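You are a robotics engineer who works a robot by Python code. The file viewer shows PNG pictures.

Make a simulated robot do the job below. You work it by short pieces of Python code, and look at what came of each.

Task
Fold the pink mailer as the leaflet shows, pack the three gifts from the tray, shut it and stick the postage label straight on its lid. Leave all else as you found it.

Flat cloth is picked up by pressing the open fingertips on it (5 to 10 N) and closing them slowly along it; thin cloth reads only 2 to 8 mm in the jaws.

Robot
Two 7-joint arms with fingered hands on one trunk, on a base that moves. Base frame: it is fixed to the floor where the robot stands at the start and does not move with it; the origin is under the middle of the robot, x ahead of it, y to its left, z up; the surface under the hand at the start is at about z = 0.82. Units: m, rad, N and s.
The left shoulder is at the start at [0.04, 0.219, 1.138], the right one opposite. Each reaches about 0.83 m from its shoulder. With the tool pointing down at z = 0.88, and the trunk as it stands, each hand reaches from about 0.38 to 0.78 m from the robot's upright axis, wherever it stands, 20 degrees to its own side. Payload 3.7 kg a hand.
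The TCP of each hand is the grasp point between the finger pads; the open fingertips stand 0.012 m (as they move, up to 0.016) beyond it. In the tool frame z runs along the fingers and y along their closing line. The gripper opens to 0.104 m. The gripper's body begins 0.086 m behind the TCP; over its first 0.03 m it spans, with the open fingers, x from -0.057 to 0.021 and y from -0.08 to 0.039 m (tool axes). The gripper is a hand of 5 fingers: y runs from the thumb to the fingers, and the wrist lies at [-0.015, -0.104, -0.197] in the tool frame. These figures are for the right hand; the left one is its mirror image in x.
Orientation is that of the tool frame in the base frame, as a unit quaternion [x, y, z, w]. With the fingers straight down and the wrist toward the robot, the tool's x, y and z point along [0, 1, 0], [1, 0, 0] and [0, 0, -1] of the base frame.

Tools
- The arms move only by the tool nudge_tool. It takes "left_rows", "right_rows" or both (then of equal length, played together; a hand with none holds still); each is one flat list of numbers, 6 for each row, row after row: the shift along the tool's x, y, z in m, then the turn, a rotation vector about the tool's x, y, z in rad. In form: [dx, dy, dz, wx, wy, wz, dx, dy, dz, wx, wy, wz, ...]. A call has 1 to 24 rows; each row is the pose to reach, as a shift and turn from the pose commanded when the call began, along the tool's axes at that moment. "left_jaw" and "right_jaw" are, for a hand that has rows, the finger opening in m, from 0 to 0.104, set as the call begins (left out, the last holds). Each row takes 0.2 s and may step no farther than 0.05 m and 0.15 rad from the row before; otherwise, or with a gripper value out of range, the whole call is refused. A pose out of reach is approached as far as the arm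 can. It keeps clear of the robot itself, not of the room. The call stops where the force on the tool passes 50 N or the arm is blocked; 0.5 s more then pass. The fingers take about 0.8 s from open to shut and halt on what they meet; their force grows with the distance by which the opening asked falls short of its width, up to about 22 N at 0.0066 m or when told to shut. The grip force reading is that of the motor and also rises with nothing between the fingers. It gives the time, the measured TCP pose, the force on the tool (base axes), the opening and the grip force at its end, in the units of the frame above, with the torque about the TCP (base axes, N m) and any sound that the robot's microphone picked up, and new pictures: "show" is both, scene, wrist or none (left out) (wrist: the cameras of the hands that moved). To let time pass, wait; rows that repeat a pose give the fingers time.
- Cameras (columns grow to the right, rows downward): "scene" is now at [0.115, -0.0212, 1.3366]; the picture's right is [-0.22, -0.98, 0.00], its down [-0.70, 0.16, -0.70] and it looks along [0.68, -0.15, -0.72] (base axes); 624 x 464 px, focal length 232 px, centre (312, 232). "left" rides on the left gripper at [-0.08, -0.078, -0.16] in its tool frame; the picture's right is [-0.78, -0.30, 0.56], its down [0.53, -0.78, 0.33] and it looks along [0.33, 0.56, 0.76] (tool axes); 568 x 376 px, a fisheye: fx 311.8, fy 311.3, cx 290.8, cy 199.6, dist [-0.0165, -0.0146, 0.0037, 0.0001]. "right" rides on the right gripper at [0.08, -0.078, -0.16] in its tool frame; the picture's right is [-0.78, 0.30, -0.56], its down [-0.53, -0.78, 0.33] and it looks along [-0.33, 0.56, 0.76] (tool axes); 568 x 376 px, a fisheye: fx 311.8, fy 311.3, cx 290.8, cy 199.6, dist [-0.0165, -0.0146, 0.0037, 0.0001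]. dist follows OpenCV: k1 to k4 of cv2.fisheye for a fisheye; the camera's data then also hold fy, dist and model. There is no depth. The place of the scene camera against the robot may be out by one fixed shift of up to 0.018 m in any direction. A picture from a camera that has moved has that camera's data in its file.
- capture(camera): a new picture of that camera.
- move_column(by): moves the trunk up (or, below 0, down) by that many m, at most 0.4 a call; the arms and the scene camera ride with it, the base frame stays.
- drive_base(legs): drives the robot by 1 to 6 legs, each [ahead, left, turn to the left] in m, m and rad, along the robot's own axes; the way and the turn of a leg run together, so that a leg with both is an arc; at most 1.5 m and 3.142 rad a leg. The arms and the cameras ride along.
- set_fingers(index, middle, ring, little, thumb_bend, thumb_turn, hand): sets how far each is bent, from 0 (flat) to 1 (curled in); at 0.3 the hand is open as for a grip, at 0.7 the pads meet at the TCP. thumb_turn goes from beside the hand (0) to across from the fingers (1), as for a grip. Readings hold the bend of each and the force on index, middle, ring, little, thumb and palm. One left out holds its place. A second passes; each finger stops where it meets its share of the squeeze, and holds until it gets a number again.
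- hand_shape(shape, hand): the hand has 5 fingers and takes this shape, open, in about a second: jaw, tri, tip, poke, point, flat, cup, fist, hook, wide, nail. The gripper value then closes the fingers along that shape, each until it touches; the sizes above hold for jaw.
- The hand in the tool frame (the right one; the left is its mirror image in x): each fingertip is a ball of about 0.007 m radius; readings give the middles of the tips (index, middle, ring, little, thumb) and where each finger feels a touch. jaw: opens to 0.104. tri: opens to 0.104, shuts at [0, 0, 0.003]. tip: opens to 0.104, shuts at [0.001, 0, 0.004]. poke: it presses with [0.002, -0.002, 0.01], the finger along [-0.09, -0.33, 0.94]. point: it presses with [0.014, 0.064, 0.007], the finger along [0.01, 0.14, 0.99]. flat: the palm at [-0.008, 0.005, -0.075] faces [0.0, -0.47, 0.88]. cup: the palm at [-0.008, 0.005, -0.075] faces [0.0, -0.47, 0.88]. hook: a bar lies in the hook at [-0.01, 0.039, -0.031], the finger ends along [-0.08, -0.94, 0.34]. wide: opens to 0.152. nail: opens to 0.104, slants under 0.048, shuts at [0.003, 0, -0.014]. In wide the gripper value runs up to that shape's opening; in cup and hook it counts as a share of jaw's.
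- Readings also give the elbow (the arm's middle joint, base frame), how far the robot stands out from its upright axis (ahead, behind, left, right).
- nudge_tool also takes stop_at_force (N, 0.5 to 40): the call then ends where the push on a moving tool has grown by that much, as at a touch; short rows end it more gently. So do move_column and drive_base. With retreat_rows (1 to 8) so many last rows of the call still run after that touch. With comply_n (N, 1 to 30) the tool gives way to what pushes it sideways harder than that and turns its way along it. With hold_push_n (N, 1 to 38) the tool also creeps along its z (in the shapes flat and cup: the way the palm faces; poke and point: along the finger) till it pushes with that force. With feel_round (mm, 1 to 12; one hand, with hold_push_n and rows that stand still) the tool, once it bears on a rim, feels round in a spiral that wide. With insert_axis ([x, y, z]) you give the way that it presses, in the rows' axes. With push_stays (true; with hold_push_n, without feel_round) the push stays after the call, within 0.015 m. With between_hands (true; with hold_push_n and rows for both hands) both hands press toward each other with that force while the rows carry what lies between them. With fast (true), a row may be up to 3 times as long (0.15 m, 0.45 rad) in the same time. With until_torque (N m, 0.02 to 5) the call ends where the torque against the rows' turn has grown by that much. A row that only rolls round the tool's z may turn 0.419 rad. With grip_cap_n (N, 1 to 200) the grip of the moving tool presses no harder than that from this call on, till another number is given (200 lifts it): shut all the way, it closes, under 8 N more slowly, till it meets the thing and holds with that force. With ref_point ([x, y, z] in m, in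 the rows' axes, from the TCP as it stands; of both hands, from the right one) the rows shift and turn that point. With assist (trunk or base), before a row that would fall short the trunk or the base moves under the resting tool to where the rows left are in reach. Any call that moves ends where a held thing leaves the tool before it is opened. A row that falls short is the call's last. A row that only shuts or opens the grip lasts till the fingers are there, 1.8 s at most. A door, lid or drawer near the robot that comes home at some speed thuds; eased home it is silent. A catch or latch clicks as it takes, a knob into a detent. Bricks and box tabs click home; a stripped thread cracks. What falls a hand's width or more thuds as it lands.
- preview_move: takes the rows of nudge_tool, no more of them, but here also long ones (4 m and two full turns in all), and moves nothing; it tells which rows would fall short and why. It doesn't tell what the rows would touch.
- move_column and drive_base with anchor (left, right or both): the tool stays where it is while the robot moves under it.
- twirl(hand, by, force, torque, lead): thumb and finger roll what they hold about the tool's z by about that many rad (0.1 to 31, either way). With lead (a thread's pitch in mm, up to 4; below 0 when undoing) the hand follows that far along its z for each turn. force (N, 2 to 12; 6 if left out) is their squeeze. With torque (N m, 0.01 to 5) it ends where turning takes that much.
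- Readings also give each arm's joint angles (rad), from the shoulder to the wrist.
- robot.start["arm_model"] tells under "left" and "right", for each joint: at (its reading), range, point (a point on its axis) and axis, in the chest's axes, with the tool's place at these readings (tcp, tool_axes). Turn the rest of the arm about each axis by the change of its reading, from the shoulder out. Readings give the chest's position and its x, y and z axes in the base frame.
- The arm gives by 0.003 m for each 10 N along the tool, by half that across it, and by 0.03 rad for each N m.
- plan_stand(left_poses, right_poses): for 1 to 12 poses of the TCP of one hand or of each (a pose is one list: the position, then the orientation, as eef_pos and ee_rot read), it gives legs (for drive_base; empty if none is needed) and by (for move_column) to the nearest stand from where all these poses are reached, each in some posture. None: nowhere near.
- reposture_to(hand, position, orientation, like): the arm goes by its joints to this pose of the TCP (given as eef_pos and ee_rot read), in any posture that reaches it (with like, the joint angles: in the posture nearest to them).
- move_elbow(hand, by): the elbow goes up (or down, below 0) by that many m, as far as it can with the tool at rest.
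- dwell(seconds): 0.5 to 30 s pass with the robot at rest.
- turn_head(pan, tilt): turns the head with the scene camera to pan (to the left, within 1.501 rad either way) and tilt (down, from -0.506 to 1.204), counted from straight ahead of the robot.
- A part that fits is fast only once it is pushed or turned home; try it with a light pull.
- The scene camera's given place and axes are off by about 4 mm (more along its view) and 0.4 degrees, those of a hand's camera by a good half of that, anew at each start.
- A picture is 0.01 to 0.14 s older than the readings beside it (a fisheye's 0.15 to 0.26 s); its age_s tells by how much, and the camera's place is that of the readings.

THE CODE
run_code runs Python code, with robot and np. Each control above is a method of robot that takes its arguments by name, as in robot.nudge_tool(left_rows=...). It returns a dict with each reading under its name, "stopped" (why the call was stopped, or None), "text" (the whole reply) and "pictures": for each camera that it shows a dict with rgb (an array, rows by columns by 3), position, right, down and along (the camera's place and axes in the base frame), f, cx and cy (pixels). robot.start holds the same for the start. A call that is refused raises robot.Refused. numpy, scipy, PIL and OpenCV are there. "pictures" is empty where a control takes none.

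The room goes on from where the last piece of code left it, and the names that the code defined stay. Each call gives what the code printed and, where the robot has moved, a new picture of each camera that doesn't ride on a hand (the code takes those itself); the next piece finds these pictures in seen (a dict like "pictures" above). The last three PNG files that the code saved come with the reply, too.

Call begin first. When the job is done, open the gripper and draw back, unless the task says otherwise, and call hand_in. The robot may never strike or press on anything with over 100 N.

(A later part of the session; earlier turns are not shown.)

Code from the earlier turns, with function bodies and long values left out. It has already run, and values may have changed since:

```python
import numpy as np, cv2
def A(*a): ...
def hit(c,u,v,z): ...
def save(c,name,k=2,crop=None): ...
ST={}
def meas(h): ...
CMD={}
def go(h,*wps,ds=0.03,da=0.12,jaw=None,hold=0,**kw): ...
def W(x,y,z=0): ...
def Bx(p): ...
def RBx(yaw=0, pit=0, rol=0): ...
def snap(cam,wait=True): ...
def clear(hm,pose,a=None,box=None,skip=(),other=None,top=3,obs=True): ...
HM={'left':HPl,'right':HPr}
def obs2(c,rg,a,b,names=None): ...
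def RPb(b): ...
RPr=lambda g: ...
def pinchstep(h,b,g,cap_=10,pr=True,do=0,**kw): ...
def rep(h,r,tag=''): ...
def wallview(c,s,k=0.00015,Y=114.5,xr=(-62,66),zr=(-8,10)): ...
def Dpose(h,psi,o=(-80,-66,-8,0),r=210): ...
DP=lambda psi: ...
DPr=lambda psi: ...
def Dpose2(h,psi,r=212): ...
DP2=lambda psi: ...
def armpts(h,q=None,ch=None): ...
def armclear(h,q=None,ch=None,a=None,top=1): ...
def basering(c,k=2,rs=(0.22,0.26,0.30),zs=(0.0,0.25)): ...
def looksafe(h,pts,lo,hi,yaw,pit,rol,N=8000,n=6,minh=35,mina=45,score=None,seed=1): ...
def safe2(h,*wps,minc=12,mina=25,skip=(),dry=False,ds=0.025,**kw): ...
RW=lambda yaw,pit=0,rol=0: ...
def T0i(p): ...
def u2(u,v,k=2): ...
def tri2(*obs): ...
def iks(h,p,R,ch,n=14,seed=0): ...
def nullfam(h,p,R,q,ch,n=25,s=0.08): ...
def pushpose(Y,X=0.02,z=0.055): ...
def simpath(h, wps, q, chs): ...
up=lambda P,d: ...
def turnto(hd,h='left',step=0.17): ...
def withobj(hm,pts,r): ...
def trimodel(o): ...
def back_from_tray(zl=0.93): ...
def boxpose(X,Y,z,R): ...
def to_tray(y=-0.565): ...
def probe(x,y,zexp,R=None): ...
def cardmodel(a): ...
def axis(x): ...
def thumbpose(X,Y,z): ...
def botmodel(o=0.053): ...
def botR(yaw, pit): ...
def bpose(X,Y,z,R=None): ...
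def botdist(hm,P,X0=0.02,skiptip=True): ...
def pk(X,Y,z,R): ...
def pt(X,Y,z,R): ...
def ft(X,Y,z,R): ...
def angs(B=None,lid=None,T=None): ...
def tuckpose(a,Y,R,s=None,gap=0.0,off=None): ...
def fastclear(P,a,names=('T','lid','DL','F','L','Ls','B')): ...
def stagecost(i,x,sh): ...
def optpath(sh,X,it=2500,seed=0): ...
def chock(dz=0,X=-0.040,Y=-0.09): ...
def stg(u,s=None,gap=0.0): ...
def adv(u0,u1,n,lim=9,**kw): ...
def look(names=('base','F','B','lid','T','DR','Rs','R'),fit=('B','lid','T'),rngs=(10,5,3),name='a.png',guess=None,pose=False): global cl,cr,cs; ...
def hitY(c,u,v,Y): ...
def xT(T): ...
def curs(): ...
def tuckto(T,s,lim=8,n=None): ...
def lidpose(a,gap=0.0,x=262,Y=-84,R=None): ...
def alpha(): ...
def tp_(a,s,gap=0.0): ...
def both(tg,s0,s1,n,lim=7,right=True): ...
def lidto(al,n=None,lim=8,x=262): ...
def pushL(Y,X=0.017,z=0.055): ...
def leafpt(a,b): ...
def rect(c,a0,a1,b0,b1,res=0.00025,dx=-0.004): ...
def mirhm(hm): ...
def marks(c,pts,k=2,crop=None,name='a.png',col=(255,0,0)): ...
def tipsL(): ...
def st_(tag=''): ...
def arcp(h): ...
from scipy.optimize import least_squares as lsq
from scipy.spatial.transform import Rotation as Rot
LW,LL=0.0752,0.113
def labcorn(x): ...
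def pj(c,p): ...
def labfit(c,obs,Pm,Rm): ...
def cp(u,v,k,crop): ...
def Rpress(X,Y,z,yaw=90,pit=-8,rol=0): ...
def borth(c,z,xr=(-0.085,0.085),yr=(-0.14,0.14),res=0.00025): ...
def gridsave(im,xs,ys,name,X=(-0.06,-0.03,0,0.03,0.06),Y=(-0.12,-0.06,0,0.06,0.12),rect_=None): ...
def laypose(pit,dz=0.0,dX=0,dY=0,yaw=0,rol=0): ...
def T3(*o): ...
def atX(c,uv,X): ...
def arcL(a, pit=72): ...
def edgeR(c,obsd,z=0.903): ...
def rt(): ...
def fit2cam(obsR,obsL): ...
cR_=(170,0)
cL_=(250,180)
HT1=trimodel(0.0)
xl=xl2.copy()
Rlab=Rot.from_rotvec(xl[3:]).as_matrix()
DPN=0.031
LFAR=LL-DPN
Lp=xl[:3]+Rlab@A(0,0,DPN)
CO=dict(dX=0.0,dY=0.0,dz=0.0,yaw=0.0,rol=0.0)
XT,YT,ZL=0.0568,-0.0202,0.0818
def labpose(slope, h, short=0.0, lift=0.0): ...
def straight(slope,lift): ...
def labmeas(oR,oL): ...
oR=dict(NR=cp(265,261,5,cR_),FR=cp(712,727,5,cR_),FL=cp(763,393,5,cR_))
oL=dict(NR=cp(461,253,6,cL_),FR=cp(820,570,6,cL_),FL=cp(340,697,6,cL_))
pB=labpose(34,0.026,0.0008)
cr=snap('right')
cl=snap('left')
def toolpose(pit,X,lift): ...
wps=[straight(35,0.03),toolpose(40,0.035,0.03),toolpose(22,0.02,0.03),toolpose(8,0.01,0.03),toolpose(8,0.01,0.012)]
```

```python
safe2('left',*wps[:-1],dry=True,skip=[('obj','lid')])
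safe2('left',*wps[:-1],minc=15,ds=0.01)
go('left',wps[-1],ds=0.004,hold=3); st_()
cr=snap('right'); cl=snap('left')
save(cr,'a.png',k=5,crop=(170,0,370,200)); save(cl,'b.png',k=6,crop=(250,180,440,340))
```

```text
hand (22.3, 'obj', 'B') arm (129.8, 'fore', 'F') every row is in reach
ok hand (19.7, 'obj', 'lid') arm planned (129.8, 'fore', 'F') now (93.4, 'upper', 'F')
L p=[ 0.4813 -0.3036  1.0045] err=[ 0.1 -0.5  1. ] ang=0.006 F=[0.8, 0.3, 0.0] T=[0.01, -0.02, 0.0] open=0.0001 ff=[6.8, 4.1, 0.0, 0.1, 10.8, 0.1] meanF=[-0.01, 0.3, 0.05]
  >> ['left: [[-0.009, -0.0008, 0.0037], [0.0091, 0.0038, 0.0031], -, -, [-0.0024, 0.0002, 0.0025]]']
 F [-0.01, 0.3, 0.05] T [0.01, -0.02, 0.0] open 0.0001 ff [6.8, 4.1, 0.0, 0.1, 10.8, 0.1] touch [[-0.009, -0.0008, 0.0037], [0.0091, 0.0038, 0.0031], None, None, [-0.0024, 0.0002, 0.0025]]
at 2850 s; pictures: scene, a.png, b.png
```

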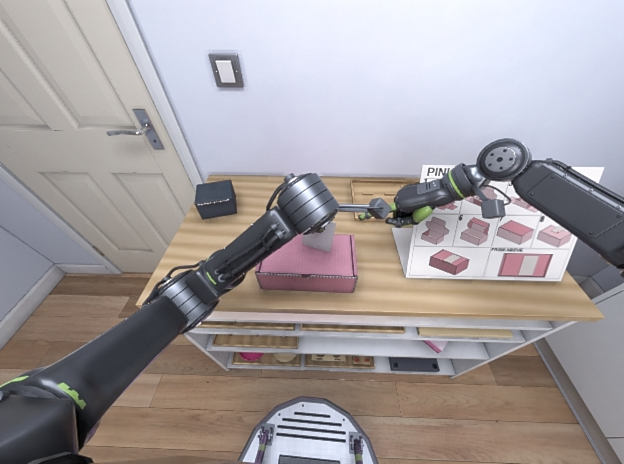

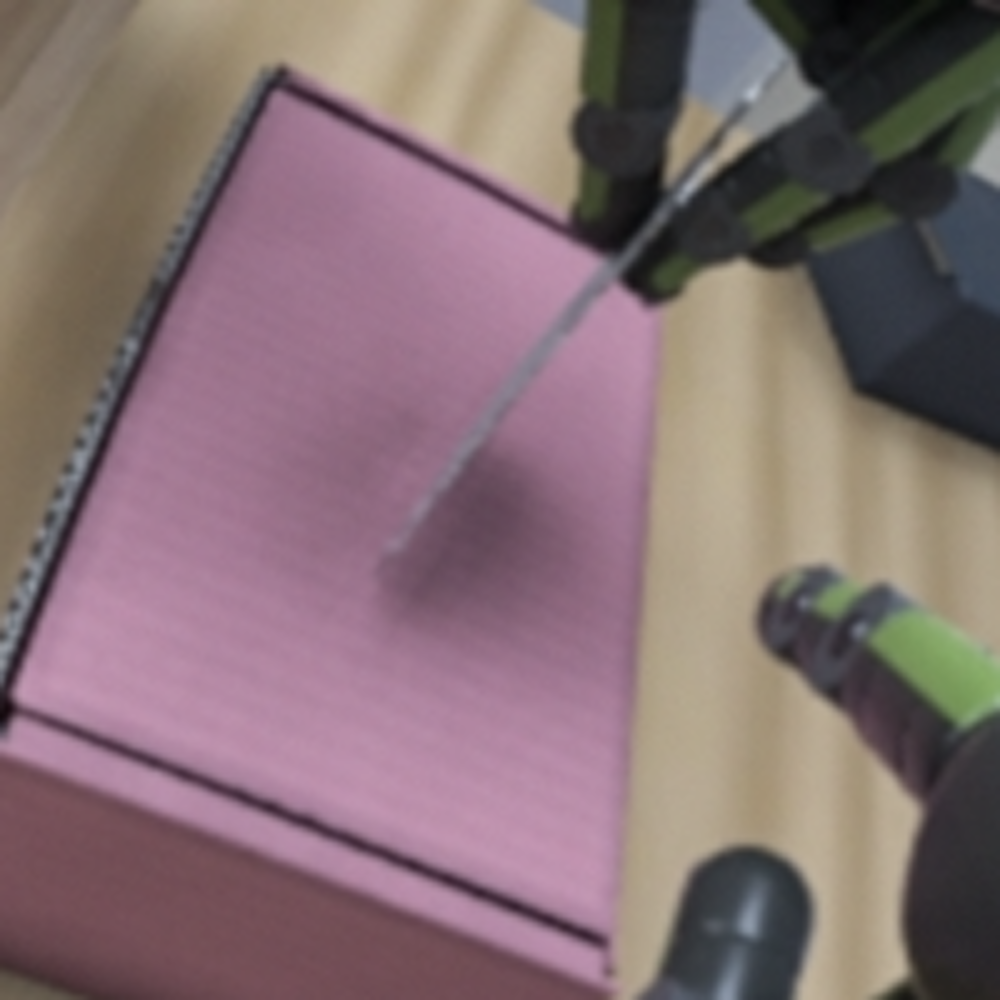

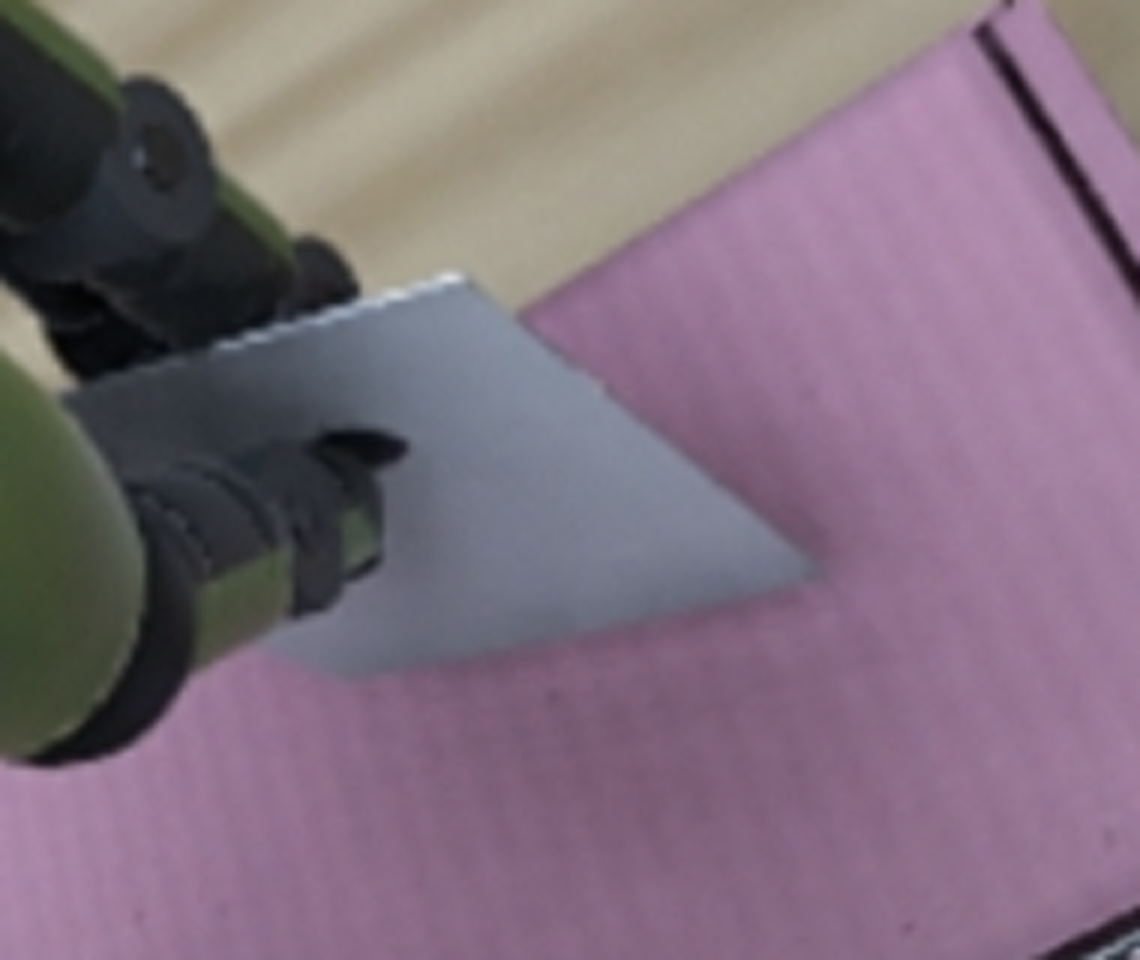

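```python
pv=toolpose(8,0.01,0.0005)
go('left',pv,ds=0.0015,hold=4); st_()
go('left',pv,jaw=0.005,hold=8); st_(); print(ST['left_fingertips'])
cr=snap('right'); cl=snap('left')
save(cr,'a.png',k=5,crop=(170,0,370,200)); save(cl,'b.png',k=6,crop=(250,180,440,340))
```

```text
L p=[ 0.4798 -0.3029  0.9918] err=[-1.4  0.2 -0.2] ang=0.003 F=[-1.1, 0.4, 1.4] T=[-0.02, -0.04, 0.01] open=0.0001 ff=[7.2, 4.4, 0.0, 0.0, 11.6, 0.1] meanF=[0.0, 0.64, 1.37]
  >> ['left: [[-0.0094, -0.0003, 0.0035], [0.0095, 0.0021, 0.0026], -, -, [-0.0026, -0.0005, 0.0025]]']
 F [0.0, 0.64, 1.37] T [-0.02, -0.04, 0.01] open 0.0001 ff [7.2, 4.4, 0.0, 0.0, 11.6, 0.1] touch [[-0.0094, -0.0003, 0.0035], [0.0095, 0.0021, 0.0026], None, None, [-0.0026, -0.0005, 0.0025]]
L p=[ 0.4799 -0.303   0.9913] err=[-1.3  0.1 -0.7] ang=0.003 F=[0.2, -0.5, -0.8] T=[-0.02, 0.01, 0.02] open=0.0045 ff=[0.0, 0.0, 0.0, 0.0, 0.0, 0.0] meanF=[0.22, 0.14, 0.18]
 F [0.22, 0.14, 0.18] T [-0.02, 0.01, 0.02] open 0.0045 ff [0.0, 0.0, 0.0, 0.0, 0.0, 0.0] touch [[-0.0094, -0.0003, 0.0035], [0.0095, 0.0021, 0.0026], None, None, [-0.0026, -0.0005, 0.0025]]
[[-0.0089, 0.01, 0.0039], [0.0096, 0.0102, 0.0038], [0.0246, -0.0073, -0.0562], [0.0365, -0.0077, -0.0618], [0.0001, -0.0102, 0.0028]]
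at 2856 s; pictures: scene, a.png, b.png
```

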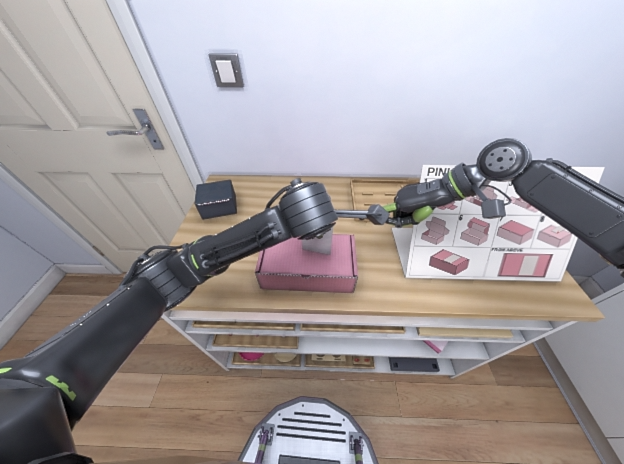

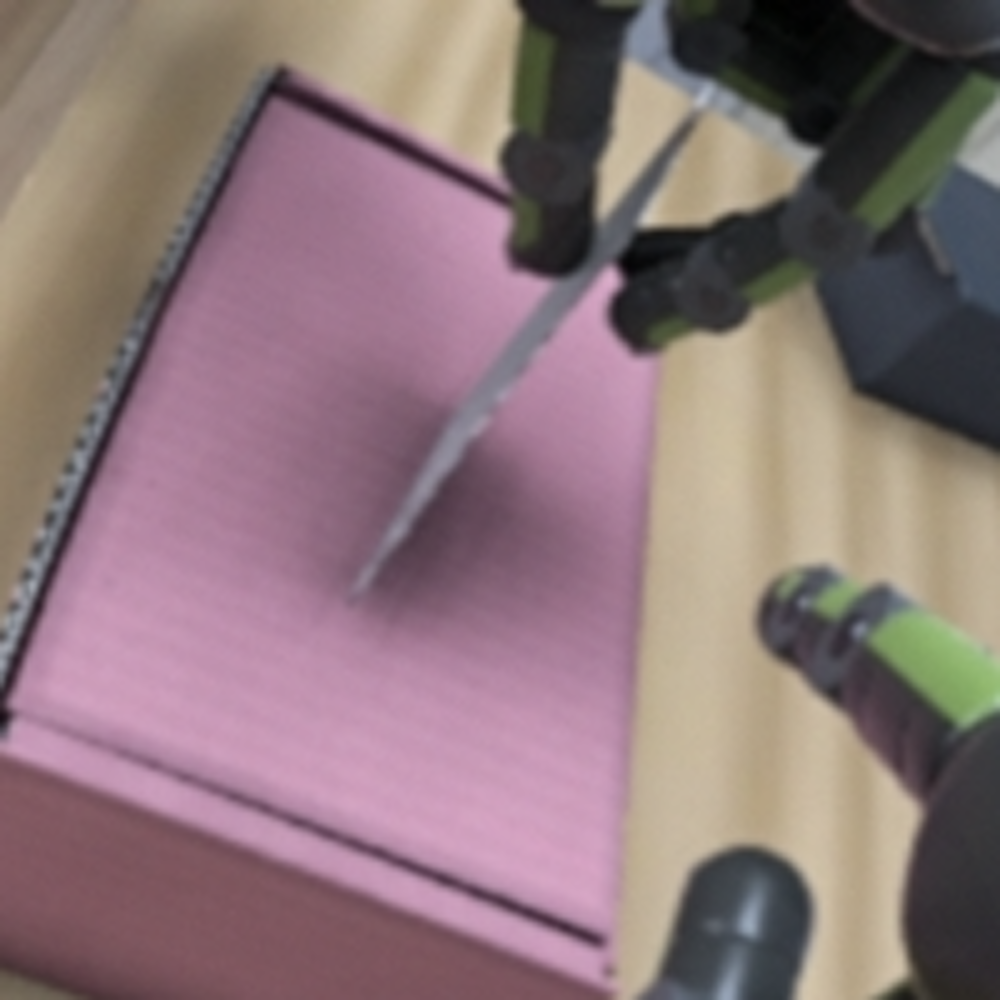

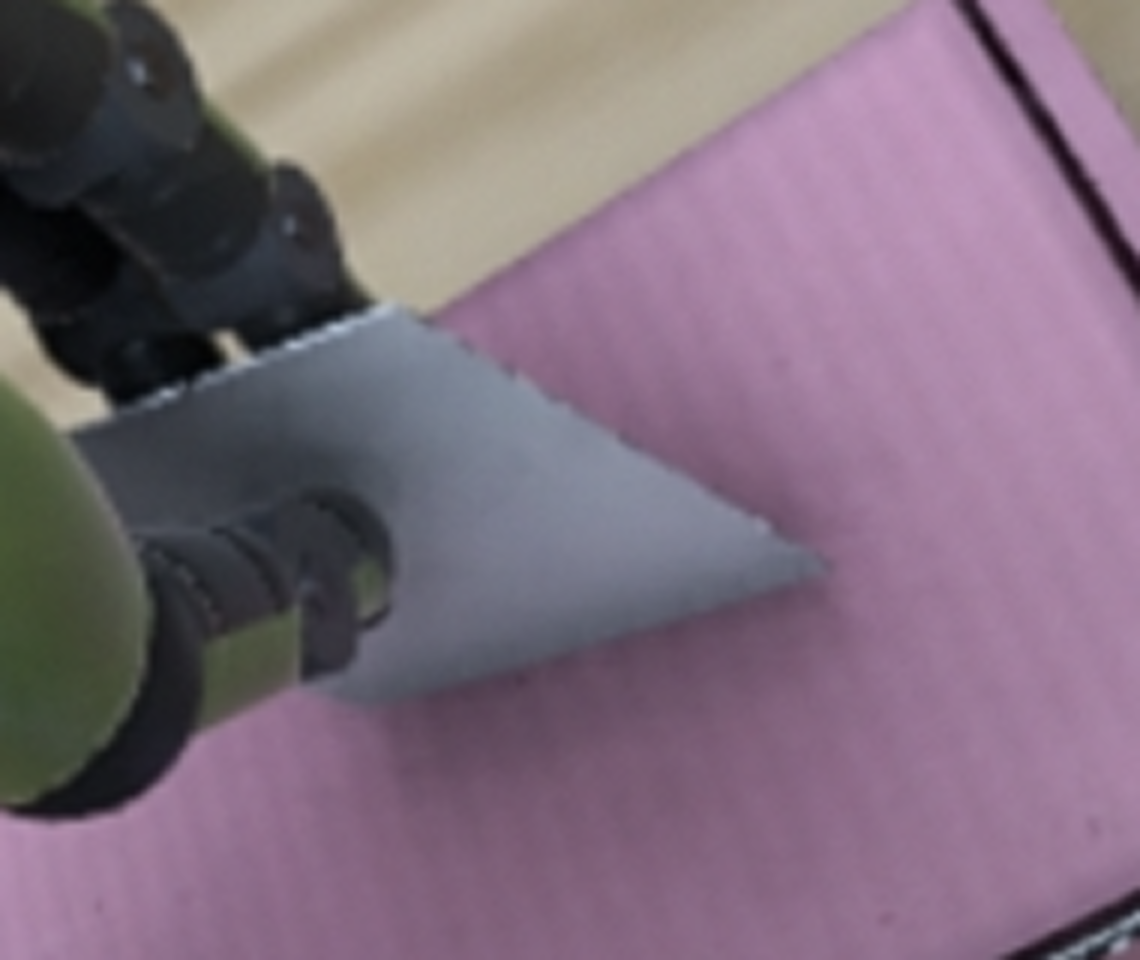

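```python
oR=dict(NR=cp(712,87,5,cR_),FR=cp(353,602,5,cR_)); oL=dict(NR=cp(392,302,6,cL_),FR=cp(838,566,6,cL_),FL=cp(362,703,6,cL_))
x4,fun=fit2cam(oR,oL); print(np.round(x4[:3]*1000,1),np.round(np.degrees(x4[3:]),1),np.round(fun,1))
Pm,Rm=meas('left')
for k,v in labcorn(x4).items(): print(k,np.round(Bx(Pm+Rm@v)*1000,1))
pv2=(pv[0]-pv[1][:,2]*0.012,pv[1])
go('left',pv2,ds=0.0015,hold=3)
cr=snap('right'); cl=snap('left')
save(cr,'a.png',k=5,crop=(170,0,370,200)); save(cl,'b.png',k=6,crop=(250,180,440,340))
```

```text
[  1.   -6.7 -46.2] [ 2.8 -2.  11.8] [-9.   5.8  2.5 -8.6 -3.6 -2.3  4.8 -2.8 -0.7  0.1]
NR [-20.7 -64.3 214.4]
NL [ -5.1   9.3 213.8]
FR [-10.7 -67.5 101.9]
FL [  5.    6.1 101.2]
L p=[ 0.4804 -0.3038  1.0036] err=[ 0.9 -0.7 -0.3] ang=0.005 F=[-0.2, -0.5, -0.1] T=[-0.01, 0.01, 0.01] open=0.0045 ff=[0.1, 0.0, 0.0, 0.1, 0.1, 0.0] meanF=[0.03, -0.1, 0.03]
at 2859 s; pictures: scene, a.png, b.png
```

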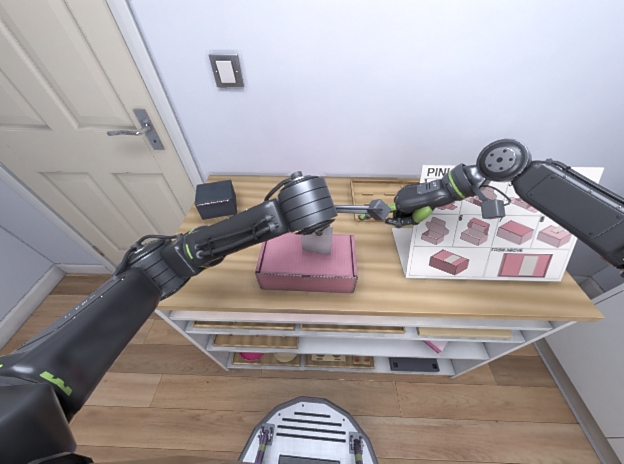

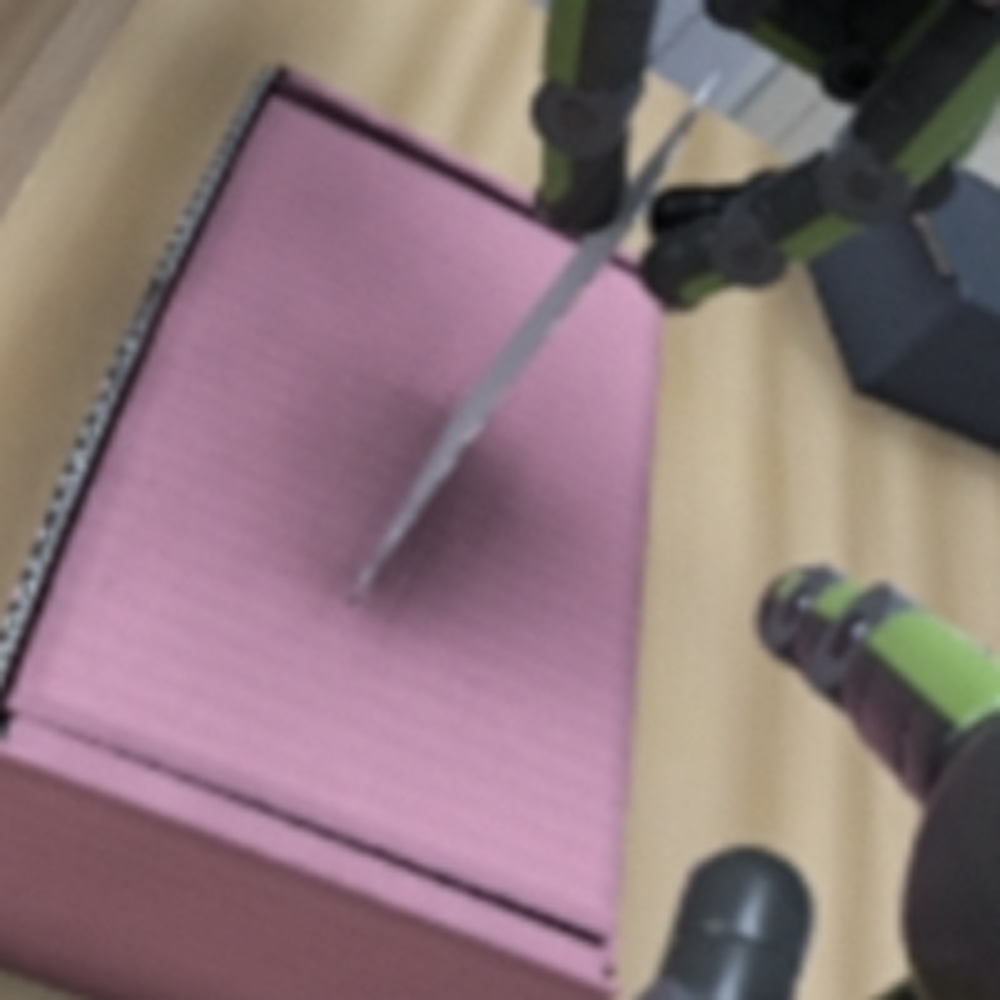

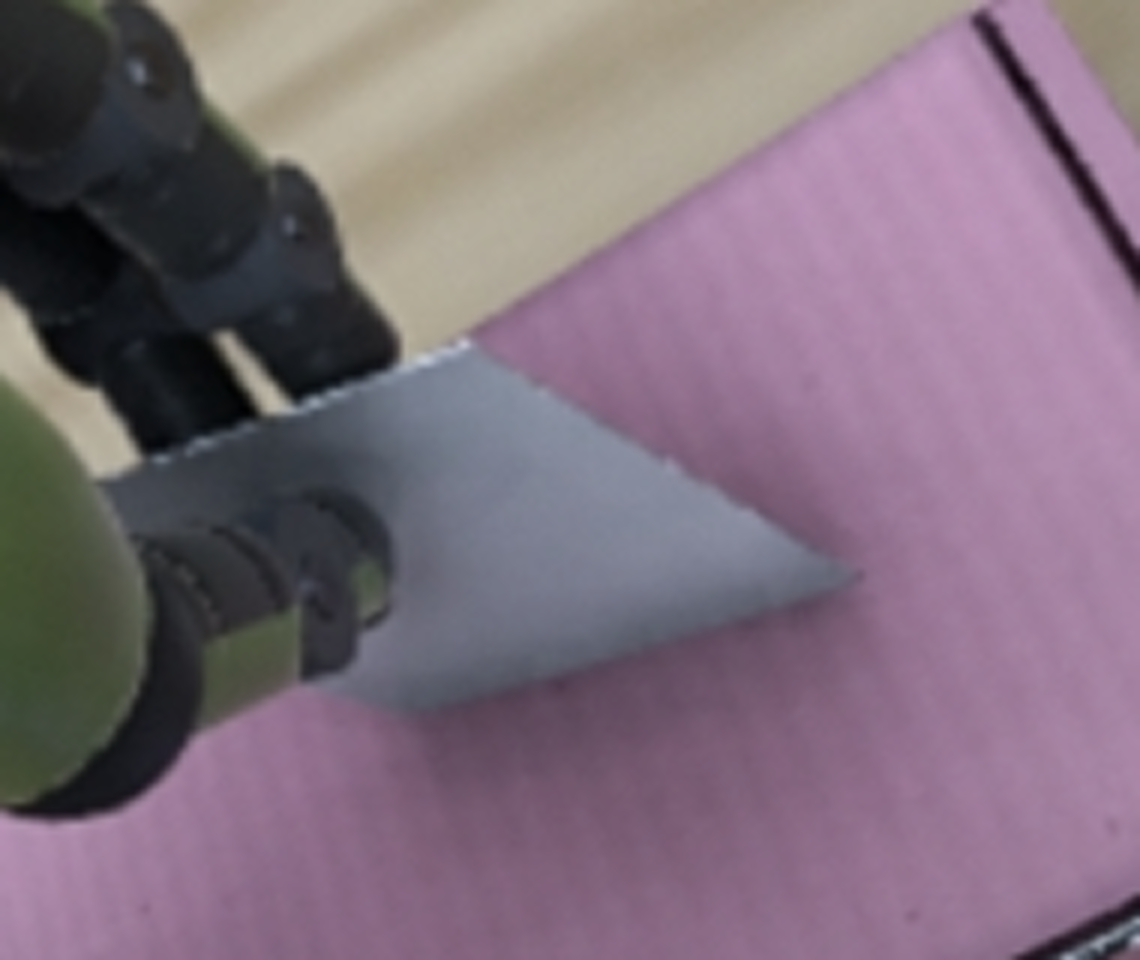

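```python
def fitstand(oL,oR,zl=0.0808):
    Pm,Rm=meas('left')
    def res(x):
        C=labcorn(x); r=[]
        for k,uv in oR.items(): r+=list(pj(cr,Pm+Rm@C[k])-np.array(uv))
        for k,uv in oL.items(): r+=list(pj(cl,Pm+Rm@C[k])-np.array(uv))
        r+=[(Bx(Pm+Rm@C[k])[2]-zl)*1000 for k in('FR','FL')]
        return r
    s=lsq(res,np.array([0,0,-0.015,0,0,0.2]),x_scale=[.001]*3+[.01]*3)
    for k,v in labcorn(s.x).items(): print(k,np.round(Bx(Pm+Rm@v)*1000,1))
    print(np.round(s.x[:3]*1000,1),np.round(np.degrees(s.x[3:]),1),np.round(s.fun,1)); return s.x
x5=fitstand(dict(NR=cp(470,340,6,cL_),FR=cp(868,574,6,cL_),FL=cp(412,712,6,cL_)),dict(NL=cp(718,76,5,cR_),FR=cp(353,602,5,cR_)))
```

```text
NR [ -9.6 -58.1 193.6]
NL [  5.1  15.6 193.3]
FR [ -3.  -59.9  80.8]
FL [11.7 13.8 80.5]
[  8.1  -1.4 -12.2] [ 4.6 -1.4 10.9] [ 1.4 -0.8  0.8  0.7  0.2  0.4 -0.1  0.2  0.6  0.6 -0.  -0.3]
at 2859 s; pictures: none, as the robot has not moved
```

```python
Pm,Rm=meas('left'); Pc_,Rc_=CMD['left']
Rl5=Rot.from_rotvec(x5[3:]).as_matrix()
Rn=Rc_@Rl5; Nn=Pc_+Rc_@x5[:3]
Pn=Nn-Rn@A(0,-0.0015,-0.0058)
print(np.round(Bx(Pc_)*1000,1),np.round(Bx(Pn)*1000,1))
go('left',(Pn,Rn),ds=0.001,da=0.02,hold=3)
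cr=snap('right'); cl=snap('left')
save(cr,'a.png',k=5,crop=(170,0,370,200)); save(cl,'b.png',k=6,crop=(250,180,440,340))
```

```text
[ -0.1 -28.6 181.9] [ -1.4 -20.9 188.1]
L p=[ 0.4778 -0.2953  1.0102] err=[-0.2  0.1  0.1] ang=0.006 F=[0.6, 0.3, 0.8] T=[-0.02, -0.01, 0.0] open=0.0045 ff=[0.0, 0.0, 0.0, 0.0, 0.0, 0.0] meanF=[0.25, -0.07, -0.39]
at 2863 s; pictures: scene, a.png, b.png
```

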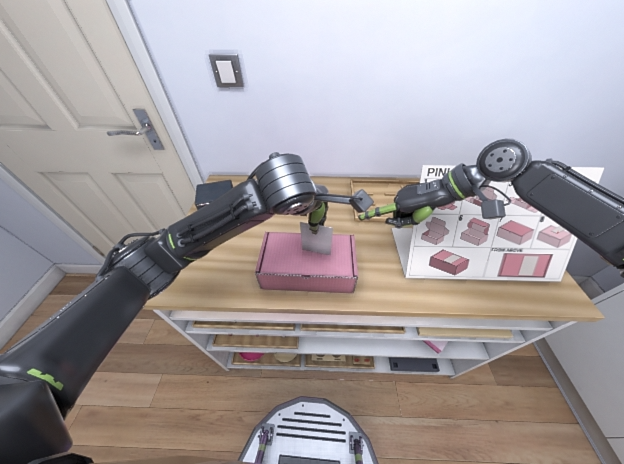

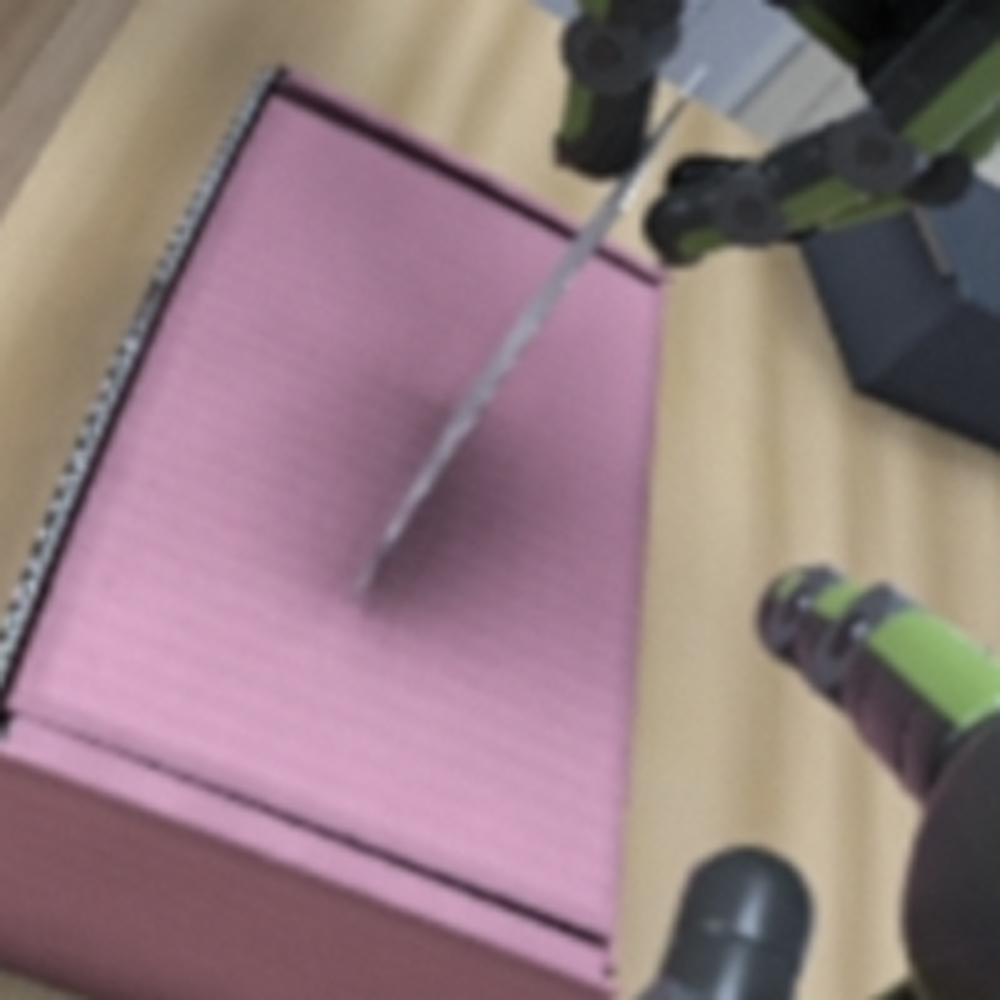

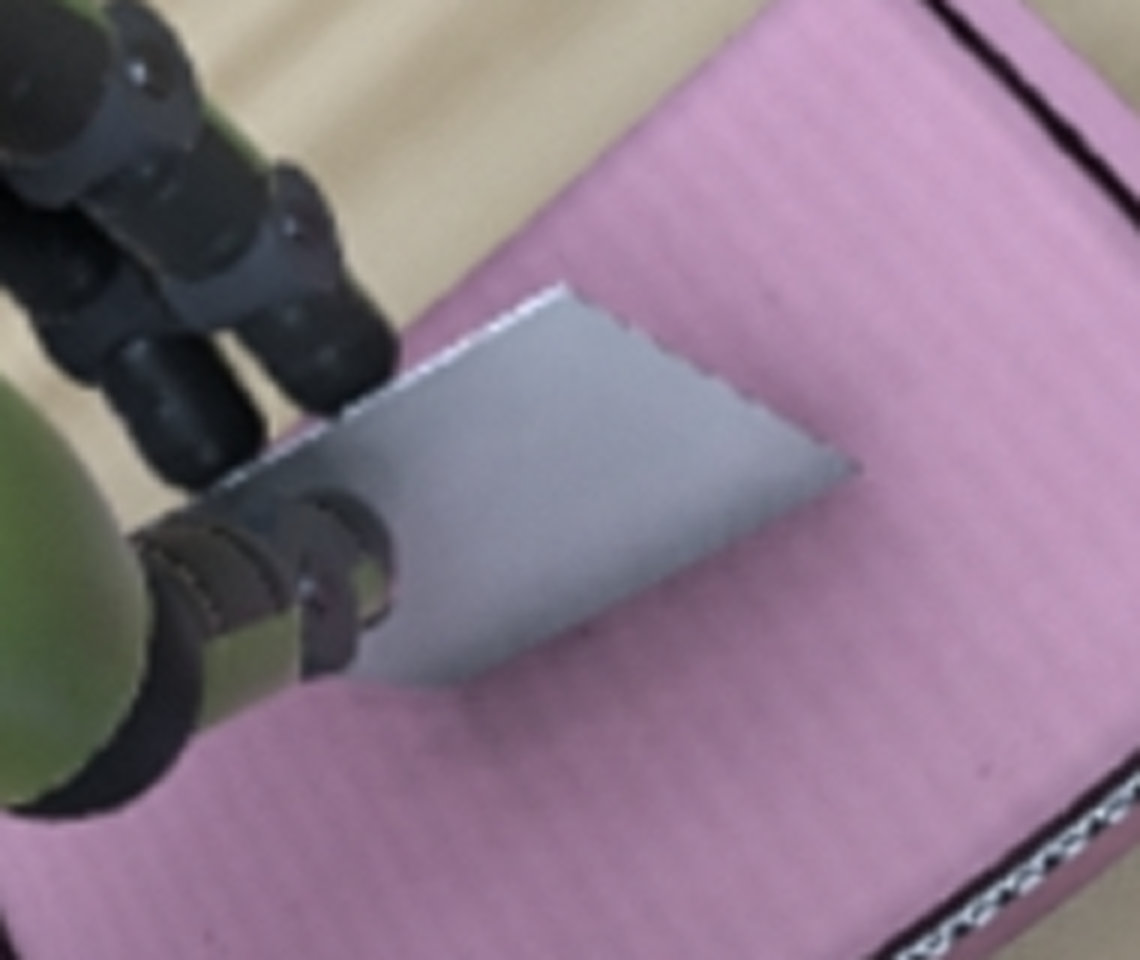

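```python
x6=fitstand(dict(NR=cp(563,283,6,cL_),FR=cp(868,466,6,cL_),FL=cp(452,688,6,cL_)),dict(NL=cp(708,64,5,cR_),FR=cp(358,604,5,cR_)))
if -0.0085<x6[2]<-0.004:
    go('left',CMD['left'],jaw=0.0,hold=8,grip_cap_n=8); st_(); print(ST['left_fingertips'])
    Pc_,Rc_=CMD['left']
    go('left',(Pc_+A(0,0,0.008),Rc_),ds=0.002,hold=4); st_()
    cr=snap('right'); cl=snap('left')
    save(cr,'a.png',k=5,crop=(170,0,370,200)); save(cl,'b.png',k=6,crop=(250,180,440,340))
```

```text
NR [-11.9 -58.7 193.8]
NL [  2.1  15.2 193.4]
FR [ -2.5 -61.   81.2]
FL [11.4 12.9 80.8]
[-1.7 -2.8 -5.6] [-1.8  0.2 -0.2] [ 1.1  0.1  0.2  1.   0.2  0.5  0.1 -0.4 -0.1  1.   0.4 -0. ]
L p=[ 0.4778 -0.2952  1.0101] err=[-0.2  0.2  0. ] ang=0.006 F=[0.9, -0.2, -0.3] T=[-0.02, -0.03, -0.01] open=0.0002 ff=[3.7, 3.4, 0.0, 0.0, 7.3, 0.0] meanF=[0.07, 0.02, 0.06]
  >> ['left: [[-0.009, -0.0008, 0.0027], [0.009, 0.0012, 0.003], -, -, [-0.0012, -0.0014, 0.0027]]']
 F [0.07, 0.02, 0.06] T [-0.02, -0.03, -0.01] open 0.0002 ff [3.7, 3.4, 0.0, 0.0, 7.3, 0.0] touch [[-0.009, -0.0008, 0.0027], [0.009, 0.0012, 0.003], None, None, [-0.0012, -0.0014, 0.0027]]
[[-0.0092, 0.0042, 0.0036], [0.0089, 0.0067, 0.0042], [0.0251, -0.0048, -0.0649], [0.0376, -0.006, -0.0703], [-0.0001, -0.006, 0.0033]]
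L p=[ 0.4783 -0.2969  1.0172] err=[ 0.3 -1.5 -0.9] ang=0.006 F=[0.0, -0.1, 0.8] T=[0.0, 0.02, 0.04] open=0.0002 ff=[3.9, 3.5, 0.0, 0.1, 7.4, 0.1] meanF=[-0.05, -0.15, 0.31]
  >> ['left: [[-0.0093, -0.0014, 0.0036], [0.0085, 0.001, 0.0029], -, -, [-0.0009, -0.0009, 0.0026]]']
 F [-0.05, -0.15, 0.31] T [0.0, 0.02, 0.04] open 0.0002 ff [3.9, 3.5, 0.0, 0.1, 7.4, 0.1] touch [[-0.0093, -0.0014, 0.0036], [0.0085, 0.001, 0.0029], None, None, [-0.0009, -0.0009, 0.0026]]
at 2868 s; pictures: scene, a.png, b.png
```

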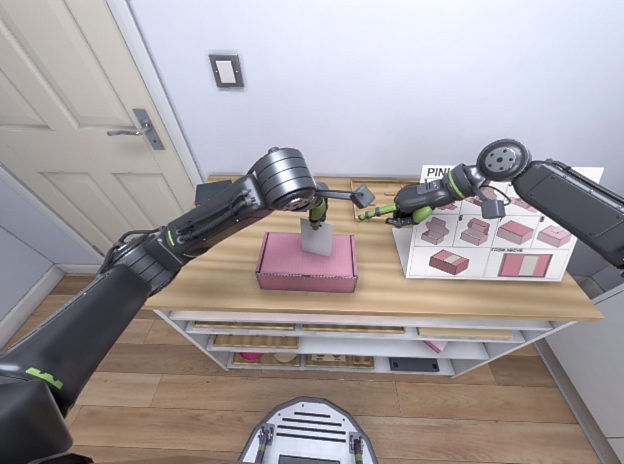

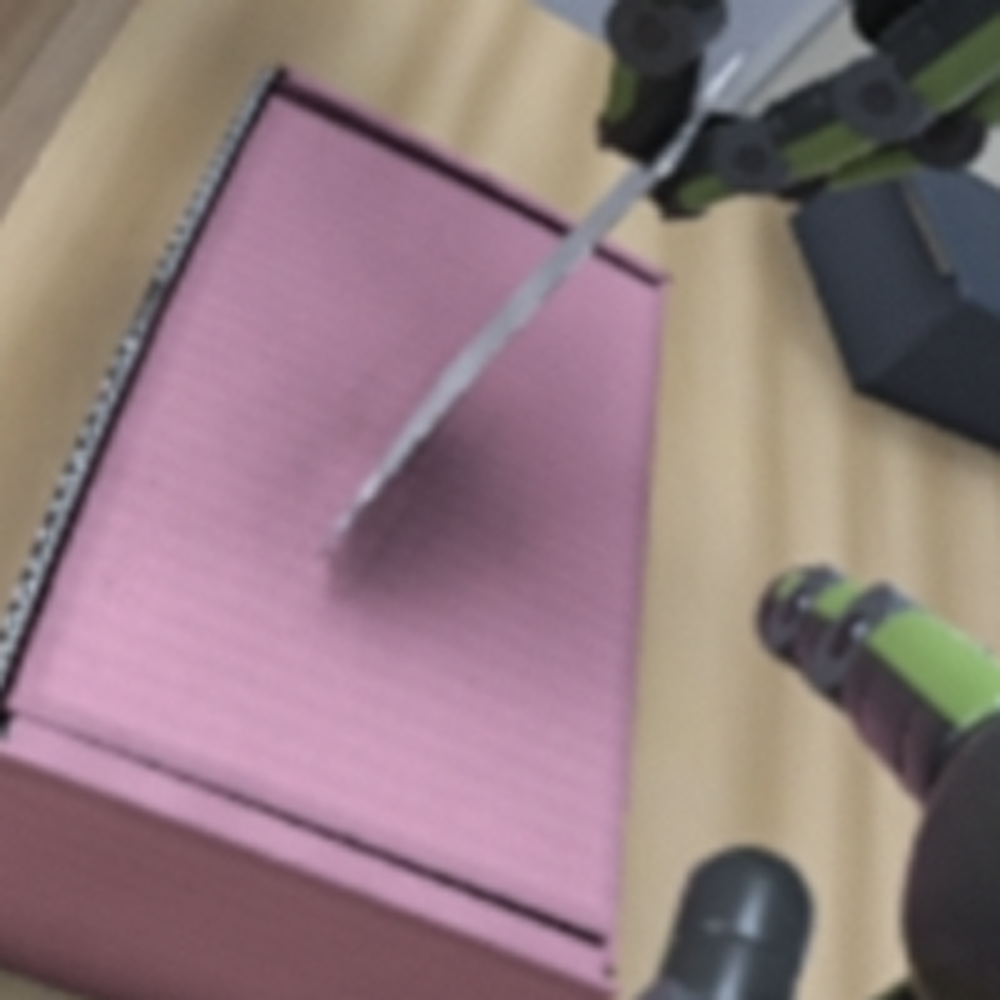

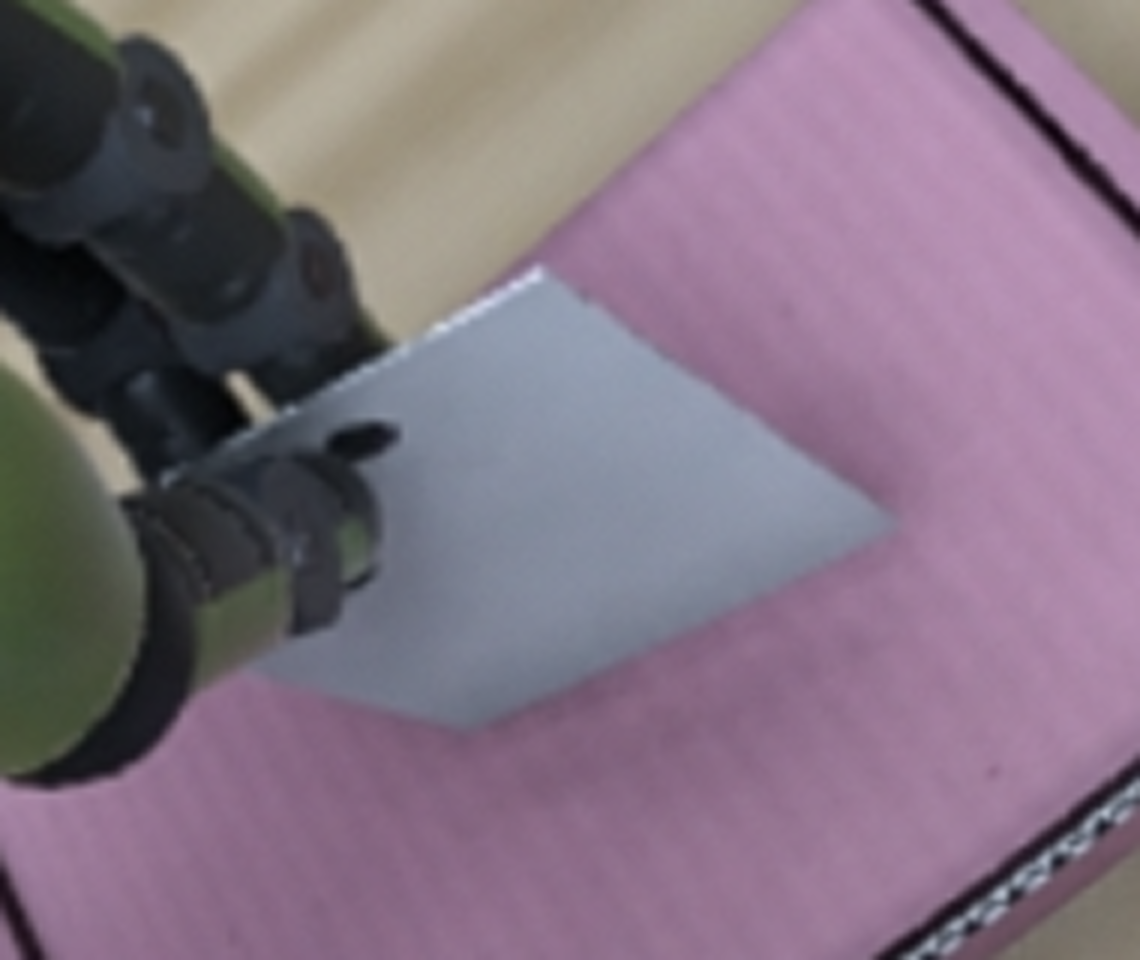

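```python
xl=x6.copy()
x7,fun=fit2cam(dict(NL=cp(742,52,5,cR_),FR=cp(325,560,5,cR_)),dict(NR=cp(543,262,6,cL_),FR=cp(908,524,6,cL_),FL=cp(468,735,6,cL_)))
print(np.round(x7[:3]*1000,1),np.round(np.degrees(x7[3:]),1),np.round(fun,1))
def setlab(x):
    global xl,Rlab,DPN,LFAR,Lp
    xl=x.copy(); Rlab=Rot.from_rotvec(xl[3:]).as_matrix(); DPN=0.0033-xl[2]; LFAR=LL-DPN; Lp=xl[:3]+Rlab@A(0,0,DPN)
    C=labcorn(xl)
    lpts=np.array([C['NR']*(1-a)*(1-b)+C['NL']*a*(1-b)+C['FR']*(1-a)*b+C['FL']*a*b for a in np.linspace(0,1,4) for b in np.linspace(0,1,6)])
    HM['left']=withobj(HT1,lpts,0.001)
setlab(x7)
CO.update(dX=0,dY=0,yaw=0,rol=0,dz=0)
Pc_,Rc_=CMD['left']
wps=[(Pc_+A(0,0,0.02),Rc_),toolpose(22,0.02,0.03),toolpose(40,0.035,0.03),straight(35,0.03),straight(22,0.03)]
safe2('left',*wps,minc=3,ds=0.01)
go('left',straight(22,0.013),ds=0.003,hold=4); st_()
safe2('right',Rpress(0.05,-0.075,0.14,yaw=75),mina=60,minc=20)
cr=snap('right'); cl=snap('left')
save(cr,'a.png',k=5,crop=(170,0,370,200)); save(cl,'b.png',k=6,crop=(250,180,440,340))
```

```text
[ 2.5 -0.4 -5.2] [ 5.  -0.7  1.2] [ 1.7  0.2  1.1 -0.3  0.6  0.7 -0.9 -0.3  1.7  0.9]
ok hand (13.1, 'obj', 'lid') arm planned (112.2, 'fore', 'F') now (116.3, 'upper', 'table')
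L p=[ 0.4375 -0.2973  0.958 ] err=[ 0.9  0.8 -0. ] ang=0.006 F=[-0.3, 0.1, 0.7] T=[0.0, 0.0, -0.01] open=0.0002 ff=[3.9, 3.5, 0.1, 0.0, 7.5, 0.0] meanF=[-0.02, 0.08, 0.08]
  >> ['left: [[-0.0093, -0.0001, 0.0024], [0.0091, -0.0009, 0.0026], -, -, [0.0004, -0.0002, 0.0034]]']
 F [-0.02, 0.08, 0.08] T [0.0, 0.0, -0.01] open 0.0002 ff [3.9, 3.5, 0.1, 0.0, 7.5, 0.0] touch [[-0.0093, -0.0001, 0.0024], [0.0091, -0.0009, 0.0026], None, None, [0.0004, -0.0002, 0.0034]]
ok hand (35.6, 'i2', 'otherhand') arm planned (90.7, 'fore', 'leaflet') now (92.9, 'fore', 'leaflet')
at 2878 s; pictures: scene, a.png, b.png
```

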